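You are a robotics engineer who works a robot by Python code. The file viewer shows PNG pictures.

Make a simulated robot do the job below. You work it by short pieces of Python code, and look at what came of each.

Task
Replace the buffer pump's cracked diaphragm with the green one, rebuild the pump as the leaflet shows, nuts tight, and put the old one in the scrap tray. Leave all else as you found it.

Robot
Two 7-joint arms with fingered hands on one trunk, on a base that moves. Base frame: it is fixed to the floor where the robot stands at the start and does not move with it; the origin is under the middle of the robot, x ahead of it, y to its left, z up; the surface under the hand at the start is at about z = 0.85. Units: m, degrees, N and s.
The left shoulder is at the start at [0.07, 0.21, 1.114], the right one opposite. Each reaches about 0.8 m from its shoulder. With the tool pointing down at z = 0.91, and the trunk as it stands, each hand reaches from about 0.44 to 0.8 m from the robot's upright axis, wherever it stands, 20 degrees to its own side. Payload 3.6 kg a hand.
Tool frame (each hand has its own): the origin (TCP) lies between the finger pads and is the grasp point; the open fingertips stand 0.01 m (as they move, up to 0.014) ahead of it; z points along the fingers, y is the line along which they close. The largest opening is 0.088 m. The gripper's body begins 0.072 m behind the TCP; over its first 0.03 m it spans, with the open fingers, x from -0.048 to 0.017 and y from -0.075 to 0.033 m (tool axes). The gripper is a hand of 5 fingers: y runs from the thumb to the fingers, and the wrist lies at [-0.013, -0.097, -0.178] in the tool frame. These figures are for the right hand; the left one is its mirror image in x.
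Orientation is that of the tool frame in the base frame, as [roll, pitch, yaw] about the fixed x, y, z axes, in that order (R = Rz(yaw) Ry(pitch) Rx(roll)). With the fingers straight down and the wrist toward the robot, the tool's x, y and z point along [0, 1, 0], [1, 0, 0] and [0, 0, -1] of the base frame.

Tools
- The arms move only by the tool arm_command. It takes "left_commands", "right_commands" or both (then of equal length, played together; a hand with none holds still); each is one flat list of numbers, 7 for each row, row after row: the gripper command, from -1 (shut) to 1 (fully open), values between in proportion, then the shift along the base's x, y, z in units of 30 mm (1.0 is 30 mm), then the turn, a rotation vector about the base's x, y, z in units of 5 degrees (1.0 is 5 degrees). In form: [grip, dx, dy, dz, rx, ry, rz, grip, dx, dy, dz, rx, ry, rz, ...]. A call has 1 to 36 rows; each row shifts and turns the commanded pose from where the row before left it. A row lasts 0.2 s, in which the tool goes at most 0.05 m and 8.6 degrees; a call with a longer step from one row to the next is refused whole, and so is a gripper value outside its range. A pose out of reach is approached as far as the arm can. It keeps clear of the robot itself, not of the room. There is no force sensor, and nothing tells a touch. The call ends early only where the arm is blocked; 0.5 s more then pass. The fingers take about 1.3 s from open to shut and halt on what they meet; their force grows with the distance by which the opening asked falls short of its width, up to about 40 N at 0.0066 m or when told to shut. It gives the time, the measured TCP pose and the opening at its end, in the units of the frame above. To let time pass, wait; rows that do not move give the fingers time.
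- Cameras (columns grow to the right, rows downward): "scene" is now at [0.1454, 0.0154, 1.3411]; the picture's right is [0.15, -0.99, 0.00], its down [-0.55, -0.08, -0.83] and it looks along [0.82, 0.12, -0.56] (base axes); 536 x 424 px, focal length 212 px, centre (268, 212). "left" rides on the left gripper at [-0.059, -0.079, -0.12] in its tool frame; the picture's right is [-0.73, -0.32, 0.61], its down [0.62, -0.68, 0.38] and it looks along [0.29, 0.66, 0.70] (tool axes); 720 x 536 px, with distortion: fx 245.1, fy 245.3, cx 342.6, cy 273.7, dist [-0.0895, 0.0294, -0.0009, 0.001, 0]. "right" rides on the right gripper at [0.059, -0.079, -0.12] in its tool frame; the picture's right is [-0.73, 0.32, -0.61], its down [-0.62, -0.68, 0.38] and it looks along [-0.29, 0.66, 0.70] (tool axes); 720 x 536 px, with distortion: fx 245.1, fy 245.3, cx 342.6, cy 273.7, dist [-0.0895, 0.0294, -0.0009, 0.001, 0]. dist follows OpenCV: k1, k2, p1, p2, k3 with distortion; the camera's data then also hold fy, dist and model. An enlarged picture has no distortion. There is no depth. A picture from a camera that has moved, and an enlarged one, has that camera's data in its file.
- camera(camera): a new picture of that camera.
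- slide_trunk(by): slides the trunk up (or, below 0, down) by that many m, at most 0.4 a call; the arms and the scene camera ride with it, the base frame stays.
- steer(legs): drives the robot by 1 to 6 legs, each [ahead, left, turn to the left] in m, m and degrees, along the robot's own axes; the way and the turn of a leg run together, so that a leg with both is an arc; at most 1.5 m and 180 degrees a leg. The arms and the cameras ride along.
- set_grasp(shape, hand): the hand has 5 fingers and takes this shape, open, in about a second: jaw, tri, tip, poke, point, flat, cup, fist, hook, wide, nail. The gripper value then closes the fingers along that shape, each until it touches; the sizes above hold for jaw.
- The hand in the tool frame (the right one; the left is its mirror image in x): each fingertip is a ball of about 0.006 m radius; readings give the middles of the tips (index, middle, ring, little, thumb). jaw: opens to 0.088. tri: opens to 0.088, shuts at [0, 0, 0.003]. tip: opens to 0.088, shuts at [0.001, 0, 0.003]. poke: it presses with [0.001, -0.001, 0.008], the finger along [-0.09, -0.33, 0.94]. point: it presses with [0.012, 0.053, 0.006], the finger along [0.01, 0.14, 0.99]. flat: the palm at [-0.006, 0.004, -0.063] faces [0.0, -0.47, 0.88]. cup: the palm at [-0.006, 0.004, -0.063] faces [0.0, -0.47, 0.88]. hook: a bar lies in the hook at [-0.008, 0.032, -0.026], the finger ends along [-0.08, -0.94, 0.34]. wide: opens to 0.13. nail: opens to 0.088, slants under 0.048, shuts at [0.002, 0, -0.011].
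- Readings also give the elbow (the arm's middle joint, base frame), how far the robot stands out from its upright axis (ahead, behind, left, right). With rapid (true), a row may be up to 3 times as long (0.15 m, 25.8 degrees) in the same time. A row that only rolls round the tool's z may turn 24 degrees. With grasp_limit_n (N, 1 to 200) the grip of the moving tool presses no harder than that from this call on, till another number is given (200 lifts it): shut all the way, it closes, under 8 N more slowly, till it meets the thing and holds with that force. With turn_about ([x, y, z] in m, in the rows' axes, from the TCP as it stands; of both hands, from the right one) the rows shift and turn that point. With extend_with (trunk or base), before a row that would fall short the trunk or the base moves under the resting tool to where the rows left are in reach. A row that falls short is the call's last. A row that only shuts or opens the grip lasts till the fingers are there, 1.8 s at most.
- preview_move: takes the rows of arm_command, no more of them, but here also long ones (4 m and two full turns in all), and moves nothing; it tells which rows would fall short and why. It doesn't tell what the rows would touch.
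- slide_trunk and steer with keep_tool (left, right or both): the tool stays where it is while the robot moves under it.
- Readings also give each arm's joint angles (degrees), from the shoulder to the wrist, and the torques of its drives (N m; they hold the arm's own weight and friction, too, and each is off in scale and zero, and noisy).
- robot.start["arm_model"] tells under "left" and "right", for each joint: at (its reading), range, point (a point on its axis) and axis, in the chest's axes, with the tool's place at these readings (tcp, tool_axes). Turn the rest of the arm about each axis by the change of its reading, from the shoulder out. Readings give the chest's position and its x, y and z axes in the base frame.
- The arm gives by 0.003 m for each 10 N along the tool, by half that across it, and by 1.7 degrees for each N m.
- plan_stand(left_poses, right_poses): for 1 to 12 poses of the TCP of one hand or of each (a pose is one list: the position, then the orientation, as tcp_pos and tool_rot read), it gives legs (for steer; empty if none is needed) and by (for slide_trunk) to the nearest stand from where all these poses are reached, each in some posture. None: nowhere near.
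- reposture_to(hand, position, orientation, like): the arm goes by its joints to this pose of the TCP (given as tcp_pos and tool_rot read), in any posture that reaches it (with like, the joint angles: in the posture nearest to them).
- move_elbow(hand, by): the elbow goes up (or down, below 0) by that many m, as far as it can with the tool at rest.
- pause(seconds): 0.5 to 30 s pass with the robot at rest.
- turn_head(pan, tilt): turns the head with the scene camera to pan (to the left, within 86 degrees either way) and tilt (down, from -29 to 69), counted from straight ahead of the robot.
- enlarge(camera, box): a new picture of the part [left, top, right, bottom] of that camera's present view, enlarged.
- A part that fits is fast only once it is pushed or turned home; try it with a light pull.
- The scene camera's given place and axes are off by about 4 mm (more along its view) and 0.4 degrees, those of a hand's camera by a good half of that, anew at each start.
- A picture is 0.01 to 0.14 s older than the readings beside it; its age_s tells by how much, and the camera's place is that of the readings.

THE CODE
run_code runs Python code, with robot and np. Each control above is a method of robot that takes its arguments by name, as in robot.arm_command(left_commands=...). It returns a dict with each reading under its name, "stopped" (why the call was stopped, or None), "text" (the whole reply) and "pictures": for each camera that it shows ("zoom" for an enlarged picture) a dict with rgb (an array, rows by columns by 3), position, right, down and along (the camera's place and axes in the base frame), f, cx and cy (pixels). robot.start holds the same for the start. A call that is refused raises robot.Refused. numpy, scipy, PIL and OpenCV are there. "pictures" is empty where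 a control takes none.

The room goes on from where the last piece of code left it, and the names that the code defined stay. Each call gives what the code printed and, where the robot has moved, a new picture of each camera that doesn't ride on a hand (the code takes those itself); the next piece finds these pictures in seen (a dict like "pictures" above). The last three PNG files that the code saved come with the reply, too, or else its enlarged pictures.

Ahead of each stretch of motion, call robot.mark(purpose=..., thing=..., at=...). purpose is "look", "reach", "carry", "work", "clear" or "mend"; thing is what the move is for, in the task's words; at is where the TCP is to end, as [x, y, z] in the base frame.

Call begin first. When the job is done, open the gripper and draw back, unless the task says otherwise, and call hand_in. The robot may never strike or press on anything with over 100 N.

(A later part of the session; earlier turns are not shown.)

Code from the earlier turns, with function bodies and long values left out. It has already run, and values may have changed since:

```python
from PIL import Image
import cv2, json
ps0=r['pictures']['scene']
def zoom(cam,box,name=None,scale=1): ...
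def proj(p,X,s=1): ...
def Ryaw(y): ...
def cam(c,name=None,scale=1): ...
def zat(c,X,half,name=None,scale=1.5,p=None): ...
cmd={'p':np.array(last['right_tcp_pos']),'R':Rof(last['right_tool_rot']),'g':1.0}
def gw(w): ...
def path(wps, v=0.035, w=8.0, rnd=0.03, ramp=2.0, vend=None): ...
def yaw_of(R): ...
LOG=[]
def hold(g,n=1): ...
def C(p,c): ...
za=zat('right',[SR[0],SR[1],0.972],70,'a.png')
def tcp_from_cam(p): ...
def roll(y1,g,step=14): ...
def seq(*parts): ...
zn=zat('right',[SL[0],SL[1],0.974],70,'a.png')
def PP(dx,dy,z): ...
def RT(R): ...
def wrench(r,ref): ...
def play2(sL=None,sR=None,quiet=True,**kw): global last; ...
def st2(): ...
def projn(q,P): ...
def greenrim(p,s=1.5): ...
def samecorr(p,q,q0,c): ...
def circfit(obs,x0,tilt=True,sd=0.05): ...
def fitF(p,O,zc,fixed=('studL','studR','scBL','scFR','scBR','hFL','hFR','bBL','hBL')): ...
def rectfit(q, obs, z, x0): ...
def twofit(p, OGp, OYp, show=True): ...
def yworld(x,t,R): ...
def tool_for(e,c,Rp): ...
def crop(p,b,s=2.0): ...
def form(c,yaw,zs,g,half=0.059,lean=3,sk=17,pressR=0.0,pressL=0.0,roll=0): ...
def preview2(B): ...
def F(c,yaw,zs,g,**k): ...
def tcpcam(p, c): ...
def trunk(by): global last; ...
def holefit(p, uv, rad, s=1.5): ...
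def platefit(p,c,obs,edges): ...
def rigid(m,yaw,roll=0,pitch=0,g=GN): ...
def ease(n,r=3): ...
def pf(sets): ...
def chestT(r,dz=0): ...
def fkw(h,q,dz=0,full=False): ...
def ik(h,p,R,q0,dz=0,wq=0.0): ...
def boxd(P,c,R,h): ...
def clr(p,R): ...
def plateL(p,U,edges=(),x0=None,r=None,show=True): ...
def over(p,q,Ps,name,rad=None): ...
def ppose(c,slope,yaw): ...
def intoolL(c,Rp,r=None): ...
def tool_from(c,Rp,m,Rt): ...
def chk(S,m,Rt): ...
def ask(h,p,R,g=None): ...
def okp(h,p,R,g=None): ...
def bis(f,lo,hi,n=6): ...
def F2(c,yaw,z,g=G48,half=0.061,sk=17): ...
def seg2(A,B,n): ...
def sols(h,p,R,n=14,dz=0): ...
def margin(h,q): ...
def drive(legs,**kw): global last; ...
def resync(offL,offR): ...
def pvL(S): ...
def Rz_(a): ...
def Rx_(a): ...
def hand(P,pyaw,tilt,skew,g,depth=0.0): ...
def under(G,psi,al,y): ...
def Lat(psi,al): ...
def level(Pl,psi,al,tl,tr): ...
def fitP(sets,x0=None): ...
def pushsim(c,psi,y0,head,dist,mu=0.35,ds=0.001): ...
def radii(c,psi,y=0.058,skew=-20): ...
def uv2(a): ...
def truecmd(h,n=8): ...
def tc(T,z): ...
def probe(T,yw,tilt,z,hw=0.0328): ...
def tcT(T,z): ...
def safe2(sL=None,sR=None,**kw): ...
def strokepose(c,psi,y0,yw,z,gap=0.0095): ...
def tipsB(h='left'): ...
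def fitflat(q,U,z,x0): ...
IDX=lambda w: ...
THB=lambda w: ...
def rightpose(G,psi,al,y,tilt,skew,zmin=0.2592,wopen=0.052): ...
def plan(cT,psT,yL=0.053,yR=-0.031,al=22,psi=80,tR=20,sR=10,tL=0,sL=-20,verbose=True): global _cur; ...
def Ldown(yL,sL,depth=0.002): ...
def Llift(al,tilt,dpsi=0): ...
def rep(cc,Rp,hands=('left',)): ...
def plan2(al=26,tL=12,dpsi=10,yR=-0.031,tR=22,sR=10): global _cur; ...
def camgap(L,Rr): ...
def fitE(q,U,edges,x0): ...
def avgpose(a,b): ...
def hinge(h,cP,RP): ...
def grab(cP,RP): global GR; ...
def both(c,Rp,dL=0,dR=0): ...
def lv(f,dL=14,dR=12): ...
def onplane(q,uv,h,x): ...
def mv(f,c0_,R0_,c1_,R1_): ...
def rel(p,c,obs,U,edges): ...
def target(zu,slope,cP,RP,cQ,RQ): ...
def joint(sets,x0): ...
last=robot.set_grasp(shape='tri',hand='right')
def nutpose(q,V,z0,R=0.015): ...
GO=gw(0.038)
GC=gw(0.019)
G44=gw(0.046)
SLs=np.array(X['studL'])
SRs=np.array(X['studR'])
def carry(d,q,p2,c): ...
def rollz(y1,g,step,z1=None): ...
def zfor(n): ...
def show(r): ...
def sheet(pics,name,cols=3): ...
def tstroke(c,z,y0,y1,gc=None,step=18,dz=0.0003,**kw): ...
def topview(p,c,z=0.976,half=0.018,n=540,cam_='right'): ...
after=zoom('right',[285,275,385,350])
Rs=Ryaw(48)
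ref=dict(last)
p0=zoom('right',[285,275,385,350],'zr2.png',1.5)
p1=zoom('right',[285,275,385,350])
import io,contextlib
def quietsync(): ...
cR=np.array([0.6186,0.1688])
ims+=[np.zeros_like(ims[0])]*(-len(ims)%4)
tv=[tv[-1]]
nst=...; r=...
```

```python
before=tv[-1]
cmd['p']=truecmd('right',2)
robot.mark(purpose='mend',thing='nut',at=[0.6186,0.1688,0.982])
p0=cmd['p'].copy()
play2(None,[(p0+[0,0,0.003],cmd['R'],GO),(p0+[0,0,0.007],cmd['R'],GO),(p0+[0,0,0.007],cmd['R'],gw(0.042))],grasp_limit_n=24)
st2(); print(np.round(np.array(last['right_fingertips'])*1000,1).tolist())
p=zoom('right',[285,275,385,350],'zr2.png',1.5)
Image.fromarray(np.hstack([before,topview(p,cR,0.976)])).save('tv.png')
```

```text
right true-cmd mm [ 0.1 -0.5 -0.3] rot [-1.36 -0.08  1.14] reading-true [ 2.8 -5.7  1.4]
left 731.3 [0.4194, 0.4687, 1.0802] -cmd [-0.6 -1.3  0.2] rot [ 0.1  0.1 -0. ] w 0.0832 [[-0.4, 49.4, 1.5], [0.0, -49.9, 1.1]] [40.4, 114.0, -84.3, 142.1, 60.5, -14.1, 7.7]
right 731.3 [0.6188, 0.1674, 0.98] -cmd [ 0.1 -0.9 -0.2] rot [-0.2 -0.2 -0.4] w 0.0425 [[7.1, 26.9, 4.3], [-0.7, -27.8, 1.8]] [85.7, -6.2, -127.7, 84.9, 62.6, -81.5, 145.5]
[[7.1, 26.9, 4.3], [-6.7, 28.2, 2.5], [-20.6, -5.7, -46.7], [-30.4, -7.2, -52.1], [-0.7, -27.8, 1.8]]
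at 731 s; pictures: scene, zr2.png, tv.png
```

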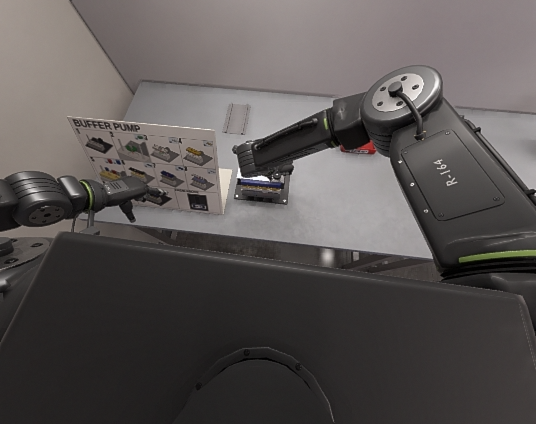

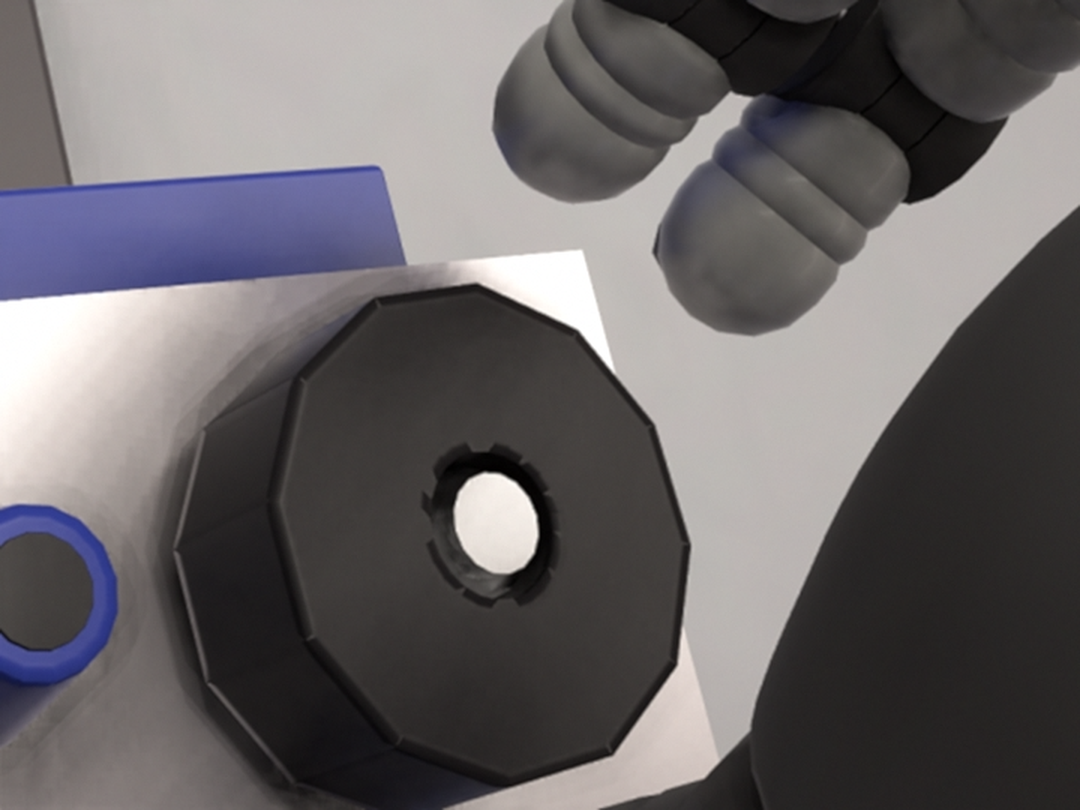

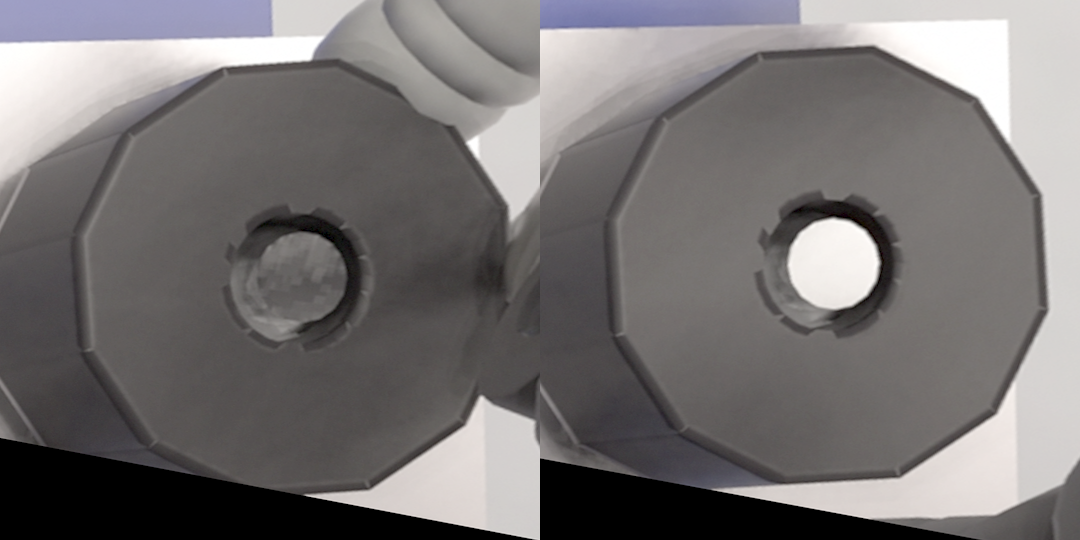

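```python
before=topview(p,cR,0.976)
robot.mark(purpose='work',thing='nut',at=[0.6186,0.1688,0.9732])
c=np.r_[cR,0.9732]
S=seq(lambda:roll(27,GO,22),lambda:[(np.r_[cR,0.9765],Ryaw(31),GO),(c,Ryaw(33),GO)],lambda:hold(gw(0.010)),lambda:roll(3,gw(0.010),8))
r=safe2(None,S,grasp_limit_n=30); nst+=1; show(r)
p=zoom('right',[285,275,385,350])
Image.fromarray(np.hstack([before,topview(p,cR,0.976)])).save('tv.png')
```

```text
15 735.6 [-1.5  1.3 -0.4] [0.4 0.1 0.1] 0.0153 [[9.3, 13.9, 3.1], [-13.5, 13.0, 2.3], [2.3, -16.1, 2.1]] [-0.74, -1.39, -0.02]
at 736 s; pictures: scene, tv.png
```

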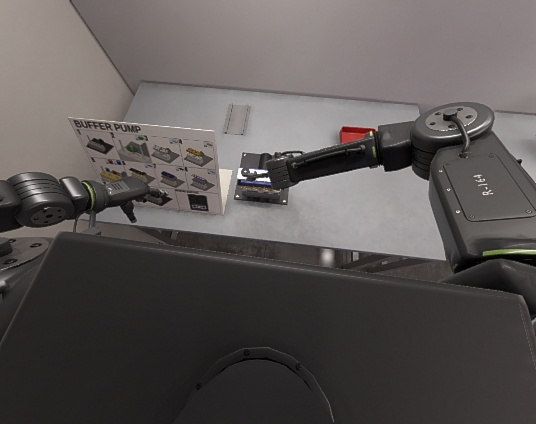

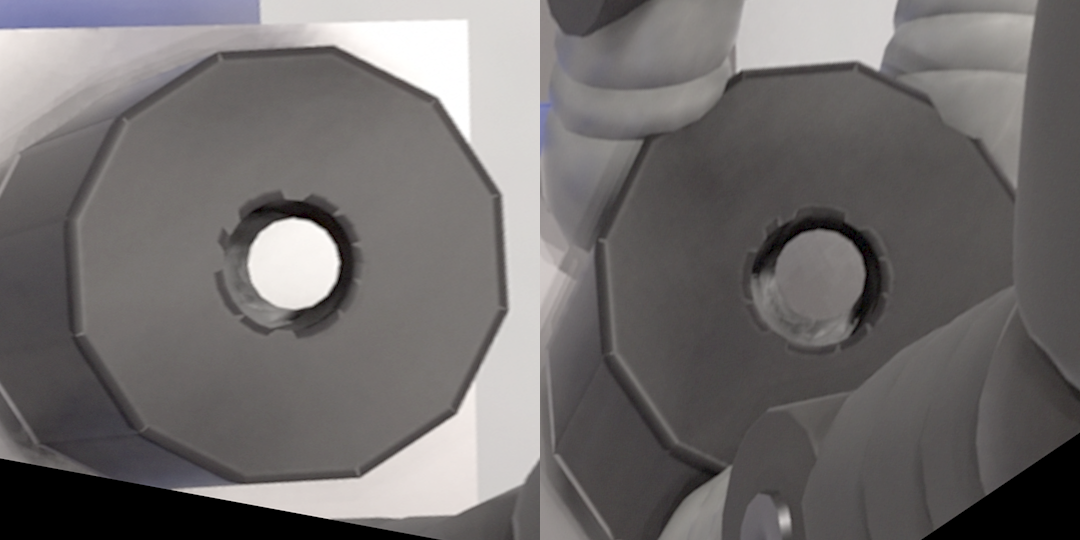

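```python
before=topview(p,cR,0.976)
def short(c,z,y0,y1,N=30):
    global nst
    quietsync()
    r=tstroke(c,z,y0,y1,gc=gw(0.010),step=8,dz=0.0,grasp_limit_n=N); nst+=1; show(r); return r
r=short(cR,0.9732,33,-3)
p=zoom('right',[285,275,385,350])
Image.fromarray(np.hstack([before,topview(p,cR,0.976)])).save('tv.png')
```

```text
16 740.3 [ 0.3 -3.4 -0.5] [-0.  -0.5 -0.2] 0.0157 [[2.5, 15.1, 3.2], [-6.2, 13.3, 1.4], [-7.4, -13.9, 1.1]] [-0.4, 1.28, 0.22]
at 740 s; pictures: scene, tv.png
```

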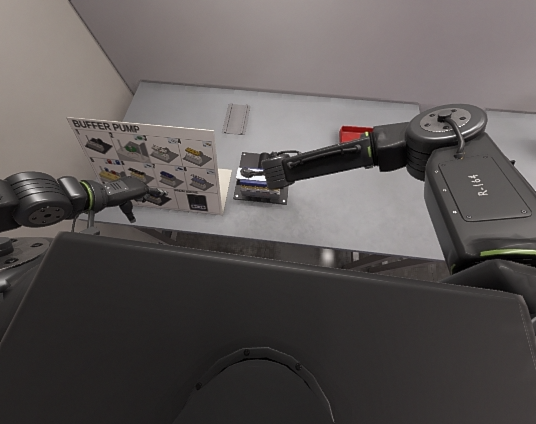

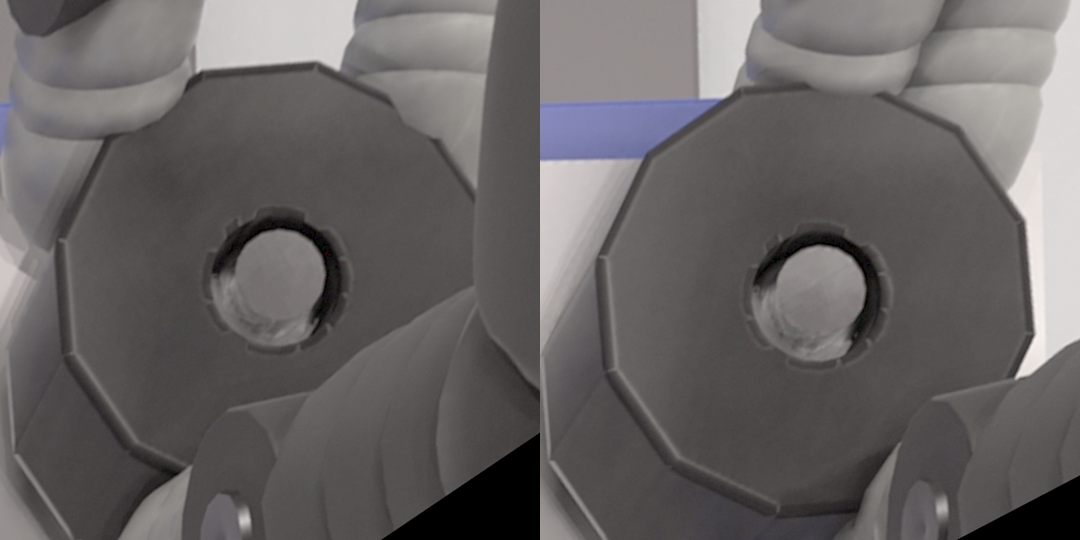

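```python
import os,glob
fs=sorted(glob.glob('*.png'),key=os.path.getmtime); print(len(fs),fs[:60])
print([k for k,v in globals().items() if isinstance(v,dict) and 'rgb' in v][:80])
for r in LOG[:32]:
    if 'right_tcp_pos' in r: print(r['time'],r['right_tcp_pos'],r['right_tool_rot'][2],r['right_grip_width'],np.round(np.array(r['right_fingertips'])[[0,1,4]][:,[0,1]]*1000,1).tolist(),r['right_joint torques'][4:])
```

```text
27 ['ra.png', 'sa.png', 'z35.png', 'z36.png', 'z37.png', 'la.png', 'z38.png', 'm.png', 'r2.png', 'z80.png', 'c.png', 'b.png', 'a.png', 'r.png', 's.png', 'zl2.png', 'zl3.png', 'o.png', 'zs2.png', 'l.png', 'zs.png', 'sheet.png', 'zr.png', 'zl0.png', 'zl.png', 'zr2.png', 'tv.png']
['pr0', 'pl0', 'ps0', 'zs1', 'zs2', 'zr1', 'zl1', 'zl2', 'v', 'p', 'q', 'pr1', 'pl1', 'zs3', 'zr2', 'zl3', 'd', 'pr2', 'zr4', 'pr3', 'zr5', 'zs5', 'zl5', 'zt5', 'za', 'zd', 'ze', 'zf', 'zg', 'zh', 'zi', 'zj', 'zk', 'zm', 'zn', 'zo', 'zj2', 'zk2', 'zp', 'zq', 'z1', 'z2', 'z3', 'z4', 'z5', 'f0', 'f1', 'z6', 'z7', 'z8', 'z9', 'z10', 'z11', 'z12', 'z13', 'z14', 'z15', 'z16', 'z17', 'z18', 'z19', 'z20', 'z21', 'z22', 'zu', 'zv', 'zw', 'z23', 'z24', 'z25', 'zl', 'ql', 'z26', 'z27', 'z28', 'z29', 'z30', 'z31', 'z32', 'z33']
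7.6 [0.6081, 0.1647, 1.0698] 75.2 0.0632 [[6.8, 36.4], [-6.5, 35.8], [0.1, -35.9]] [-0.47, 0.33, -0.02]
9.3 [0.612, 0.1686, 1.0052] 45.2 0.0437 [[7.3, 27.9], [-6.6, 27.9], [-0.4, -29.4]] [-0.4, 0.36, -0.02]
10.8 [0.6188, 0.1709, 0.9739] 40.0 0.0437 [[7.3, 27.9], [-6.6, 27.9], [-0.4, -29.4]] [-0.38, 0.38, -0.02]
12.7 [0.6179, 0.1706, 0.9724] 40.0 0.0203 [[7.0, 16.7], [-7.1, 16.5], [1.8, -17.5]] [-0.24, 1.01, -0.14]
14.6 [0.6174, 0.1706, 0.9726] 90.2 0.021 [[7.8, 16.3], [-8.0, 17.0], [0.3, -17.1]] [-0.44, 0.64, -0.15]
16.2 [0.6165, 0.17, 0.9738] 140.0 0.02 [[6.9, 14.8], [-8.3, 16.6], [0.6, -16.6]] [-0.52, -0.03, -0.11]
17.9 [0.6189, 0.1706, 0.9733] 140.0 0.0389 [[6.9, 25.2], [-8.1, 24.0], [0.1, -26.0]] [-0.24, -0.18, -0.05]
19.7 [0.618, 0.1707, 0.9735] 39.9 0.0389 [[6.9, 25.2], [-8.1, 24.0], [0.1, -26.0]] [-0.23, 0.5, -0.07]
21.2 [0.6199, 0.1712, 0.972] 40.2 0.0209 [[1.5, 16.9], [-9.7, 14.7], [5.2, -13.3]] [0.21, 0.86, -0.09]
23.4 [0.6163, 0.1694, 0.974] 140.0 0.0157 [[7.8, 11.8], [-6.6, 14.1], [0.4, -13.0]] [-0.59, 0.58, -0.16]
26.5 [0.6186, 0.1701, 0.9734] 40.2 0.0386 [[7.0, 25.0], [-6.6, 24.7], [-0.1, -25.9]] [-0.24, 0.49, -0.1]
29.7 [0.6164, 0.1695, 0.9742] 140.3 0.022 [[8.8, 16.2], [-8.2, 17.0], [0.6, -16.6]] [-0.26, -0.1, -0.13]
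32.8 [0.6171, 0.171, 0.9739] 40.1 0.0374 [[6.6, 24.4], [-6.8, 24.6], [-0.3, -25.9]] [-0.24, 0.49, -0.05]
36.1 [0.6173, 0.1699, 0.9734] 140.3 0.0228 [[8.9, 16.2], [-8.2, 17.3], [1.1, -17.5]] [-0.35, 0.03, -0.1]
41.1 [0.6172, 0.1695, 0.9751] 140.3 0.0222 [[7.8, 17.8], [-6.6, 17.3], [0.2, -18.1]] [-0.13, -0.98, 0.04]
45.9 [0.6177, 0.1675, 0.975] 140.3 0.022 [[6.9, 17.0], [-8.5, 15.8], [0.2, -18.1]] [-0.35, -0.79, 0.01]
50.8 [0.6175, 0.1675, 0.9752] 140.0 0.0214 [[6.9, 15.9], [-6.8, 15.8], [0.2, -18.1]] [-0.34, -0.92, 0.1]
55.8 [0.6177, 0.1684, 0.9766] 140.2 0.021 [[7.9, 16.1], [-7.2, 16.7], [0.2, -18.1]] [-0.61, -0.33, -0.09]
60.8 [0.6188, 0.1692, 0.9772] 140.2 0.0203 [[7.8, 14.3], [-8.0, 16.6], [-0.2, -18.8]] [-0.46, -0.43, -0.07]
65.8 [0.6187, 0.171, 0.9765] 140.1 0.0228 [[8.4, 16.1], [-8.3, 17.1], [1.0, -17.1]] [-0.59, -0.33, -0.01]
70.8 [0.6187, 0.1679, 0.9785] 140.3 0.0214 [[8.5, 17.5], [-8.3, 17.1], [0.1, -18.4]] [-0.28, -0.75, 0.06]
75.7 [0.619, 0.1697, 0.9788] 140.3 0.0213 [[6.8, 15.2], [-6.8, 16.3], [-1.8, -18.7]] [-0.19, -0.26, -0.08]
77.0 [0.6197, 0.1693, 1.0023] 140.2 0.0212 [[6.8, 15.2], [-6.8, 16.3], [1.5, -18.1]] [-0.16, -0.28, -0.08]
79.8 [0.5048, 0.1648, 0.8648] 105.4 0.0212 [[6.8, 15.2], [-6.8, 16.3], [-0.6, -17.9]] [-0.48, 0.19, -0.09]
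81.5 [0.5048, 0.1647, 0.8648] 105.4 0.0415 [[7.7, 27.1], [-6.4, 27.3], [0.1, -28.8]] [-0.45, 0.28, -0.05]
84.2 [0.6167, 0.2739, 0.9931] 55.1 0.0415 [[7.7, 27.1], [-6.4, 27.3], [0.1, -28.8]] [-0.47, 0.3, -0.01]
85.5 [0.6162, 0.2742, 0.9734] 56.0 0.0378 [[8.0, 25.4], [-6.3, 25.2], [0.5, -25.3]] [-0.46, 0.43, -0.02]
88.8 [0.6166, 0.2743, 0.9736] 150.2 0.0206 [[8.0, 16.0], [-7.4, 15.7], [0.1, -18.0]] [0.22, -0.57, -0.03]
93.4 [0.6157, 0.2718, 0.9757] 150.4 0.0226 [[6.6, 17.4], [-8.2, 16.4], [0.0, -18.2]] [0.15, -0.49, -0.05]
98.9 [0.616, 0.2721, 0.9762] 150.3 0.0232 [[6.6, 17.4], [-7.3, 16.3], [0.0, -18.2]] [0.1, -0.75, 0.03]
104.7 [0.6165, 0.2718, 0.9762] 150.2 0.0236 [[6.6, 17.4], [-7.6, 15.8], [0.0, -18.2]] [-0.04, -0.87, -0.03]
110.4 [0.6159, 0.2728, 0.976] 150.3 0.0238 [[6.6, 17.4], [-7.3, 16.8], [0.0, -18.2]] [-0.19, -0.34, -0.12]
at 740 s; pictures: none, as the robot has not moved
```

```python
for k in ['pr0','pr1','pr2','pr3','zr1','zr4','zr5','za','zd','ze','zf','zg','zh','zi','zj','zk','zm','zn','zo','zj2','zk2','zp','zq','z1','z2','z3','z4','z5','f0','f1','z6','z7','z8','z9','z10','z11','z12','z13','z14','z15','z16']:
    p_=globals()[k]; t,R=tcp_from_cam(p_); print(k,round(p_['f']),np.round(t,4),round(yaw_of(R),1),np.round(proj(p_,SRs)[0]),np.round(proj(p_,SLs)[0]))
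```

```text
pr0 245 [ 0.4094 -0.0171  1.1243] -0.0 [230. 153.] [166.  97.]
pr1 245 [0.5544 0.1161 1.2455] -0.4 [221. 310.] [159. 269.]
pr2 245 [0.6082 0.1651 1.0685] -14.8 [274. 333.] [149. 289.]
pr3 245 [0.6127 0.1696 1.005 ] -44.8 [311. 323.] [125. 363.]
zr1 722 [ 0.4094 -0.0171  1.1243] -0.0 [494. 255.] [280.  68.]
zr4 484 [0.6082 0.1651 1.0685] -14.8 [500. 295.] [234. 208.]
zr5 433 [0.6127 0.1696 1.005 ] -44.8 [488. 241.] [134. 323.]
za 1232 [0.6178 0.1701 0.9737] -50.0 [384. 251.] [-763.  680.]
zd 1011 [0.5704 0.039  1.0283] 15.3 [1130. -829.] [  767. -1261.]
ze 1232 [0.6146 0.1696 0.9749] 49.9 [385. 259.] [ 223. -419.]
zf 1233 [0.616  0.1709 0.9744] -50.0 [385. 252.] [-747.  662.]
zg 1232 [0.6167 0.1688 0.9737] 50.2 [387. 260.] [ 228. -424.]
zh 1734 [0.6173 0.1678 0.9796] 50.2 [364. 273.] [ 153. -670.]
zi 1230 [0.6182 0.1693 1.0021] 50.2 [314. 291.] [ 190. -337.]
zj 1232 [0.5033 0.1645 0.8656] 15.2 [1349. -551.] [  871. -1289.]
zk 1232 [0.5033 0.1644 0.8656] 15.3 [1349. -552.] [  872. -1290.]
zm 1227 [0.6159 0.2731 0.9946] -35.0 [827. 244.] [367. 264.]
zn 1233 [0.615  0.2724 0.9733] -34.1 [842. 261.] [373. 259.]
zo 1233 [0.6139 0.2718 0.9722] 60.1 [ 488. 1418.] [371. 262.]
zj2 1232 [0.5037 0.235  0.8628] 22.6 [1721.    1.] [1279. -694.]
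zk2 1232 [0.5039 0.2349 0.8626] 22.6 [1728.    0.] [1286. -695.]
zp 551 [0.6171 0.2283 1.0001] 1.8 [534. 352.] [284. 164.]
zq 1419 [0.4041 0.1744 1.3465] -11.1 [404. 187.] [134. 158.]
z1 556 [0.6163 0.2228 0.947 ] 1.4 [623. 394.] [319. 138.]
z2 556 [0.6157 0.2237 0.9463] 1.5 [623. 395.] [321. 138.]
z3 926 [0.607  0.4836 1.2285] -31.0 [639.  91.] [242. 346.]
z4 556 [0.6171 0.2251 0.9578] 1.5 [585. 401.] [292. 163.]
z5 1419 [0.4048 0.1749 1.3453] -11.1 [405. 186.] [135. 157.]
f0 502 [0.6171 0.2251 0.9578] 1.5 [408. 356.] [144. 141.]
f1 502 [0.6169 0.2248 0.9579] 1.6 [408. 355.] [144. 140.]
z6 502 [0.6165 0.2233 0.9762] 2.7 [460. 372.] [213. 172.]
z7 1419 [0.4047 0.1747 1.3453] -11.1 [405. 186.] [134. 157.]
z8 502 [0.6166 0.2243 0.9629] 2.8 [495. 369.] [237. 154.]
z9 502 [0.6158 0.2218 0.9469] 2.5 [533. 355.] [260. 117.]
z10 502 [0.6156 0.2227 0.9466] 2.6 [536. 356.] [263. 118.]
z11 502 [0.6156 0.2242 0.9567] 2.8 [511. 364.] [249. 141.]
z12 502 [0.6169 0.2228 0.9605] 3.0 [506. 364.] [223. 152.]
z13 502 [0.6176 0.2195 0.9637] 2.8 [497. 356.] [200. 158.]
z14 502 [0.6173 0.223  0.9495] 2.6 [537. 355.] [233. 134.]
z15 502 [0.6141 0.2279 0.9533] 2.3 [528. 363.] [269. 142.]
z16 502 [0.616  0.227  0.9654] 2.2 [494. 372.] [241. 165.]
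at 740 s; pictures: none, as the robot has not moved
```

```python
def centred(p_,S,z=0.976):
    q=C(p_,'right'); return topview(p_,S[:2],z,half=0.017,n=680)
Image.fromarray(np.vstack([np.hstack([centred(za,SRs),centred(p,SRs)]),np.hstack([centred(zn,SLs),centred(after,SLs)])])).save('tv.png')
for p_,S in((za,SRs),(p,SRs),(zn,SLs),(after,SLs)):
    v=np.array(p_['position'])-S; print(np.round(v[:2]/v[2],3))
```

```text
[-0.044  0.858]
[-0.662  0.508]
[-0.277  0.802]
[-0.791  0.219]
at 740 s; pictures: tv.png
```

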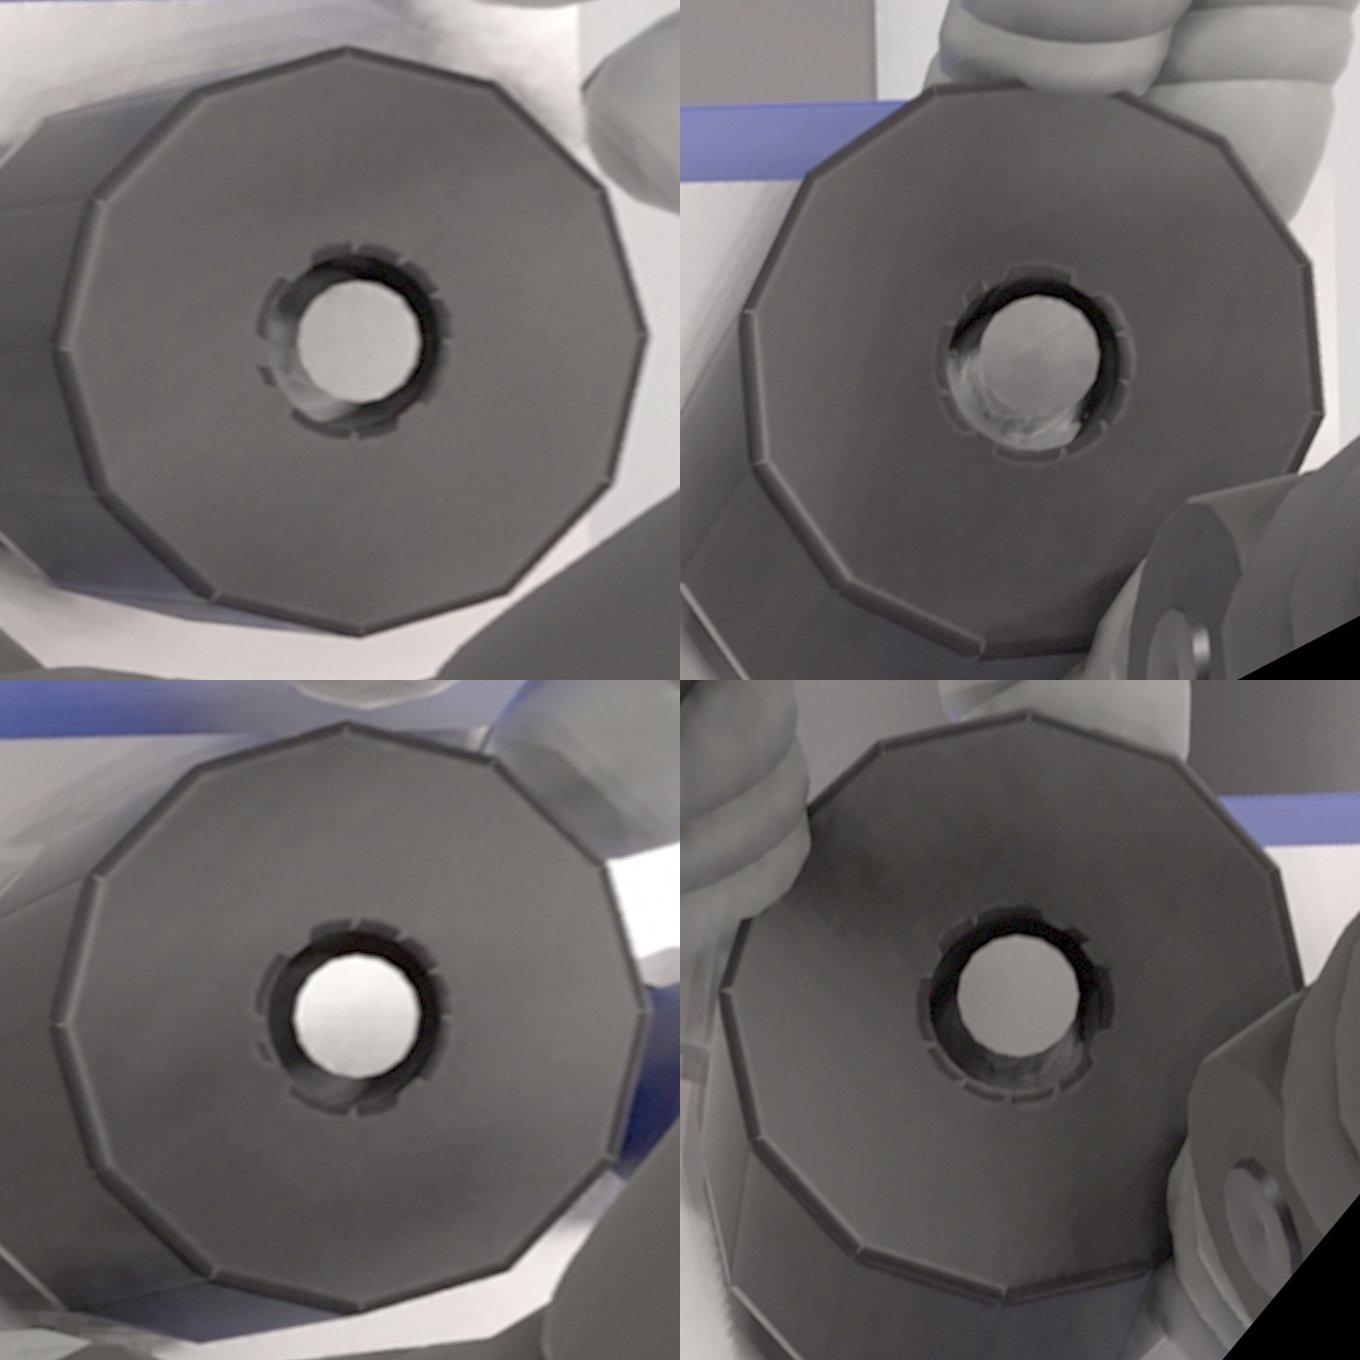

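```python
robot.mark(purpose='clear',thing='nut',at=[0.46,0.0,1.10])
play2(None,hold(G44),grasp_limit_n=200)
cmd['p']=truecmd('right',2)
S=path([(np.r_[cR,1.02],Ryaw(2),G44),(np.array([0.55,0.10,1.07]),Ryaw(15),0.7),(np.array([0.46,0.0,1.10]),Ryaw(25),1.0)],v=0.026,w=6,rnd=0.03)
safe2(None,S); st2()
zs=zoom('scene',[215,135,315,235],'zs.png',1.5)
zr=zat('right',PP(0,0,0.93),75,'zr.png')
zl=zat('left',PP(0,0,0.93),85,'zl.png')
```

```text
right true-cmd mm [-0.2  0.   0.3] rot [ 0.65 -0.53  0.21] reading-true [ 0.1 -1.   0.6]
Traceback (most recent call last):
  File "code358", line 5, in <module>
    safe2(None,S); st2()
    ~~~~~^^^^^^^^
  File "code280", line 8, in safe2
    if 'short' in t: raise RuntimeError('preview: '+t)
                     ^^^^^^^^^^^^^^^^^^^^^^^^^^^^^^^^^
RuntimeError: preview: right hand would fall short: row 11, 12, 13, 14 (row 11: joint 4 at its end (1 is at the shoulder); short by 0.021 m and 1.0 degrees; the last pose is in reach with the trunk moved by -0.3 m; with extend_with the robot looks for a place from which the rows are in reach)
right fingertips at the last pose, as now bent (base frame): [[0.483, 0.019, 1.096], [0.489, 0.006, 1.097], [0.464, -0.021, 1.147], [0.466, -0.03, 1.152], [0.433, -0.012, 1.098]]
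at 742 s; pictures: scene
```

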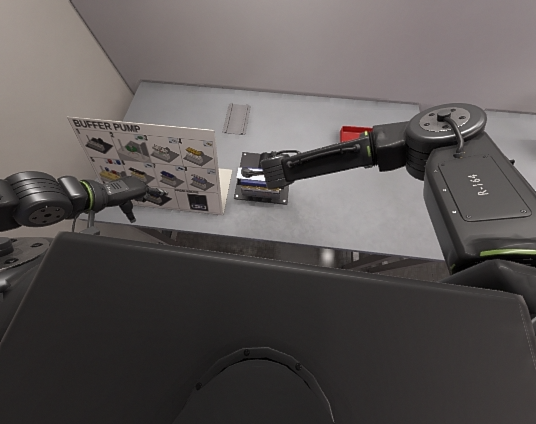

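```python
PE=np.array([0.51,-0.01,1.01])
robot.mark(purpose='clear',thing='nut',at=[float(x) for x in PE])
S=path([(np.r_[cR,1.02],Ryaw(2),G44),(np.array([0.56,0.08,1.03]),Ryaw(15),0.7),(PE,Ryaw(28),1.0)],v=0.026,w=6,rnd=0.03)
safe2(None,S); st2()
zs=zoom('scene',[215,135,315,235],'zs.png',1.5)
zr=zat('right',PP(0,0,0.93),75,'zr.png')
zl=zat('left',PP(0,0,0.93),85,'zl.png')
```

```text
left 744.9 [0.4195, 0.4686, 1.0823] -cmd [-0.5 -1.4  2.3] rot [0.1 0.  0. ] w 0.0832 [[-0.4, 49.4, 1.5], [0.0, -49.9, 1.1]] [40.7, 113.4, -85.0, 141.6, 59.8, -14.1, 8.1]
right 744.9 [0.5116, -0.0093, 1.0098] -cmd [ 1.6  0.7 -0.2] rot [ 0.3  0.1 -0.4] w 0.082 [[6.6, 45.8, 4.3], [0.2, -51.1, 1.8]] [78.5, 59.8, -124.4, 134.7, 10.6, -51.0, 81.0]
at 745 s; pictures: scene, zs.png, zr.png, zl.png
```

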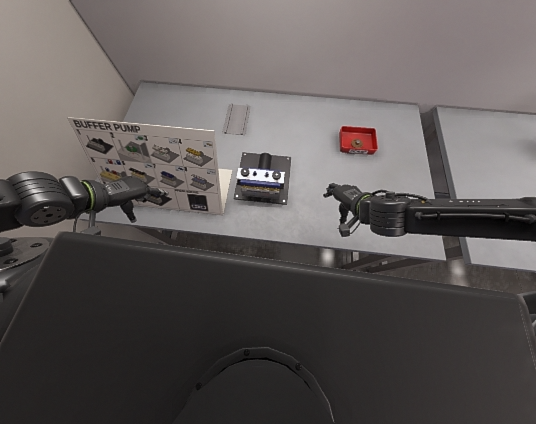

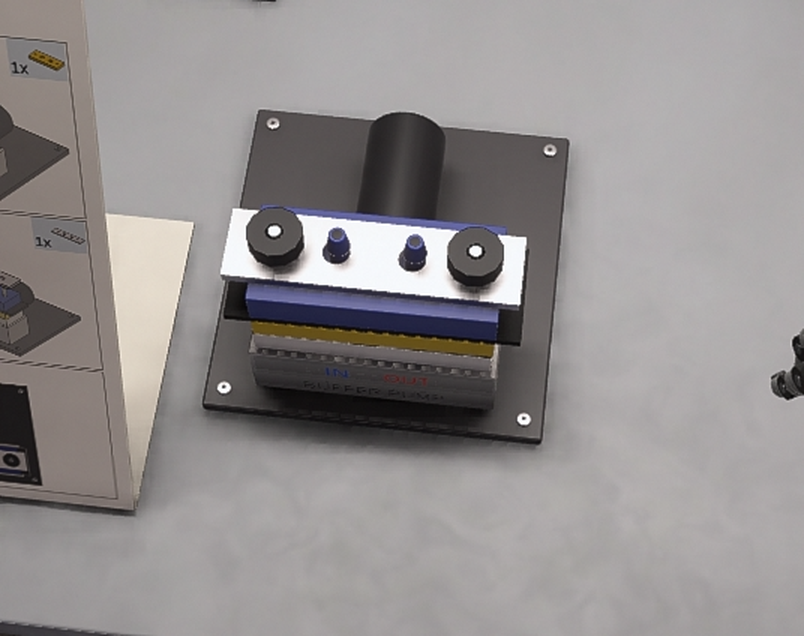

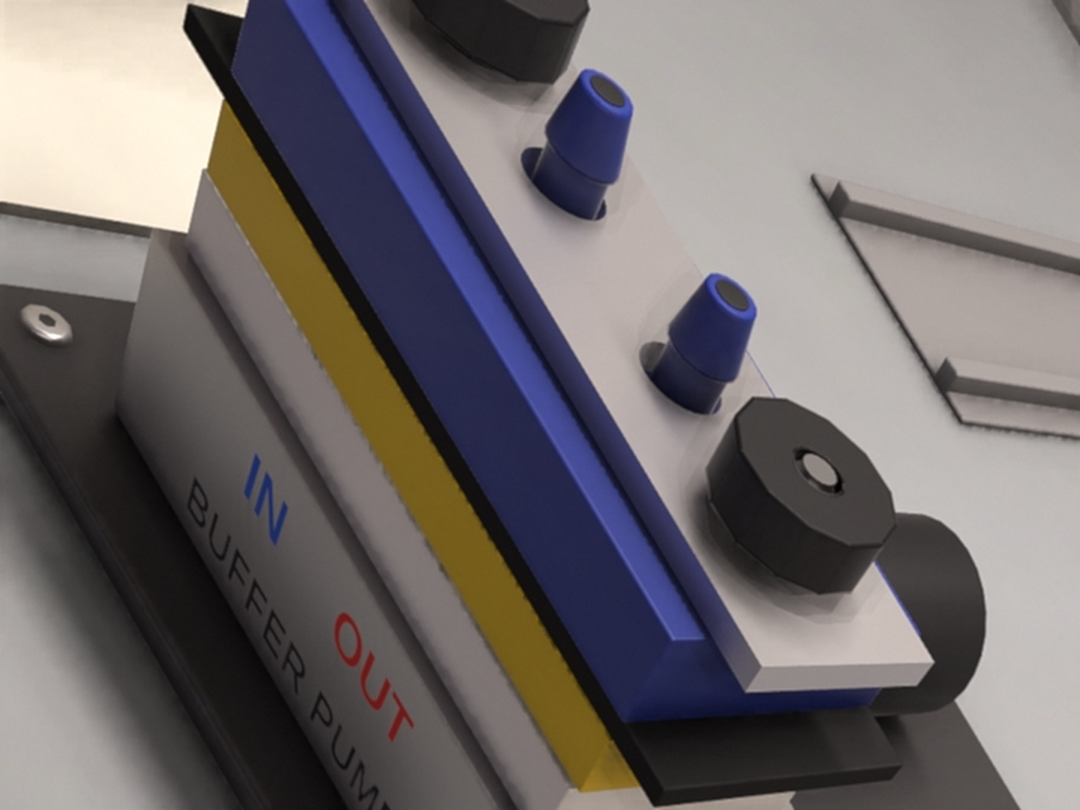

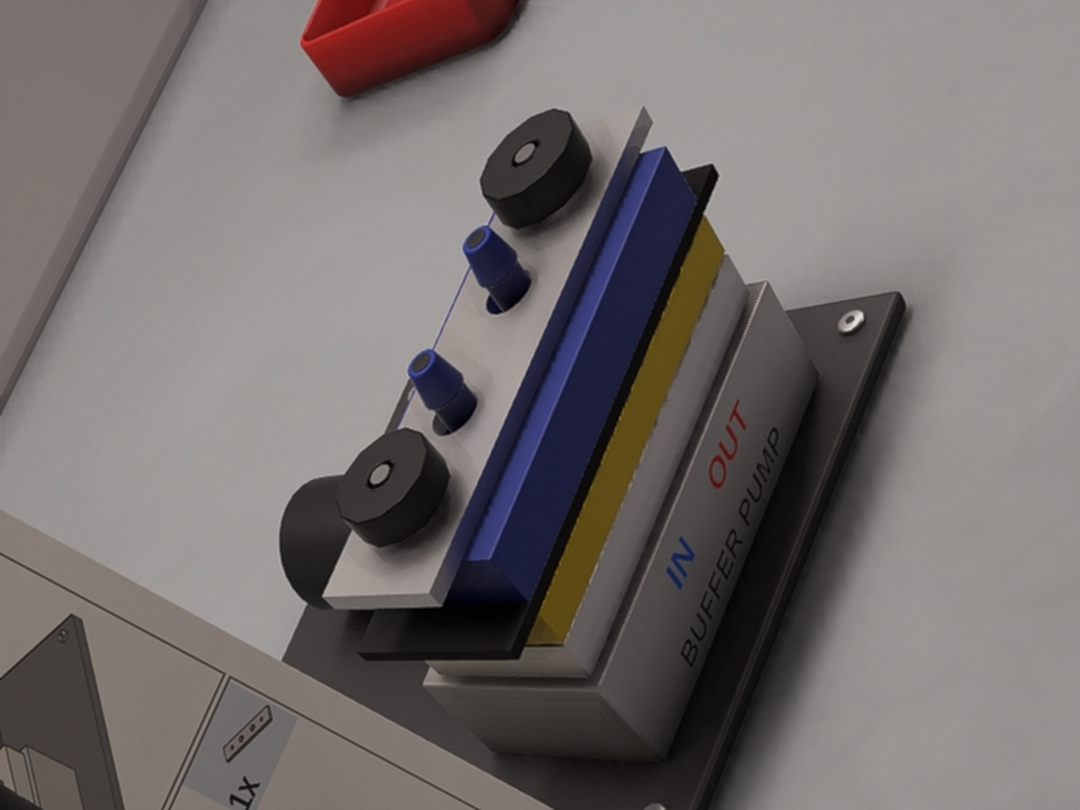

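```python
zt=zoom('scene',[330,115,388,165],'zt.png',1.2)
ps=cam('scene')
def tableview(p_,z=0.8527):
    q=C(p_,'scene'); xs=np.linspace(1.2,0.4,400); ys=np.linspace(0.9,-1.1,1000); Yy,Xx=np.meshgrid(ys,xs)
    uv=np.array(proj(q,np.c_[Xx.ravel(),Yy.ravel(),np.full(Xx.size,z)])).reshape(400,1000,2).astype('float32')
    return cv2.remap(np.asarray(p_['rgb']).astype('uint8'),uv[...,0],uv[...,1],cv2.INTER_CUBIC)
Image.fromarray(np.vstack([tableview(ps0),tableview(ps)])).resize((1400,1120)).save('cmp.png')
```

```text
at 745 s; pictures: zt.png, cmp.png
```

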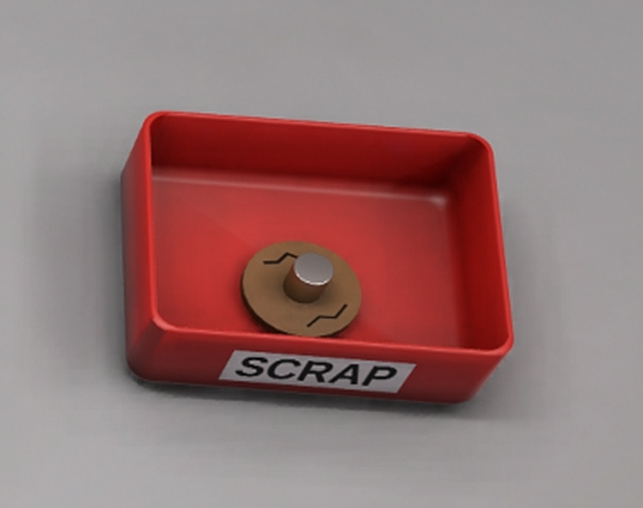

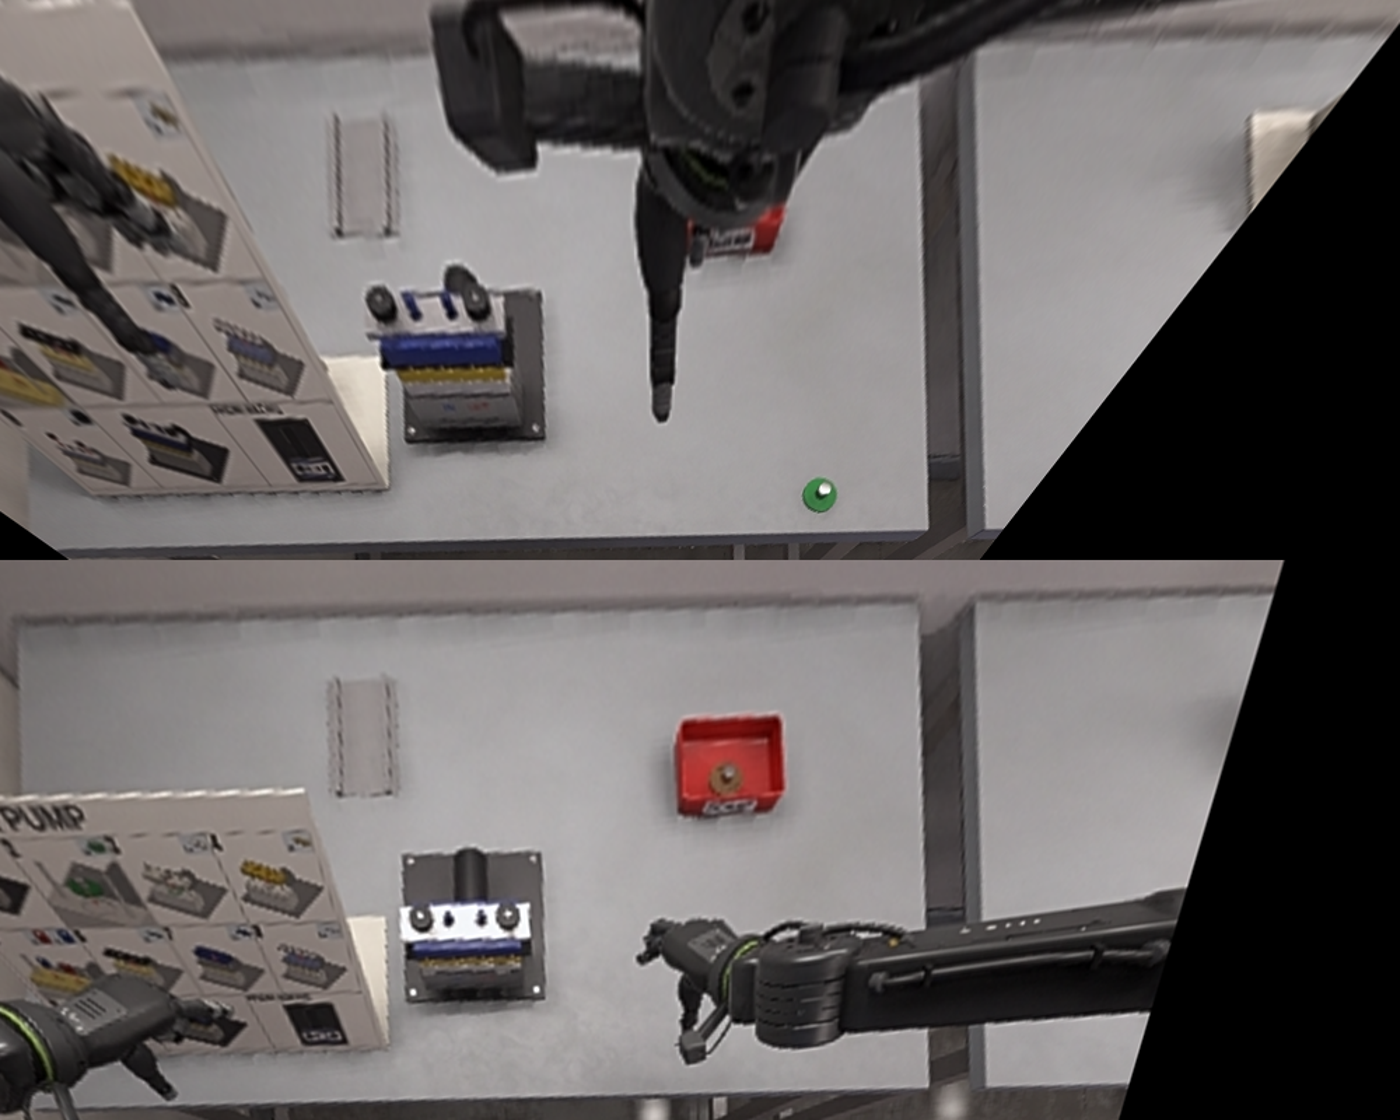

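Request:
hand_in()

```text
Handed in.
```

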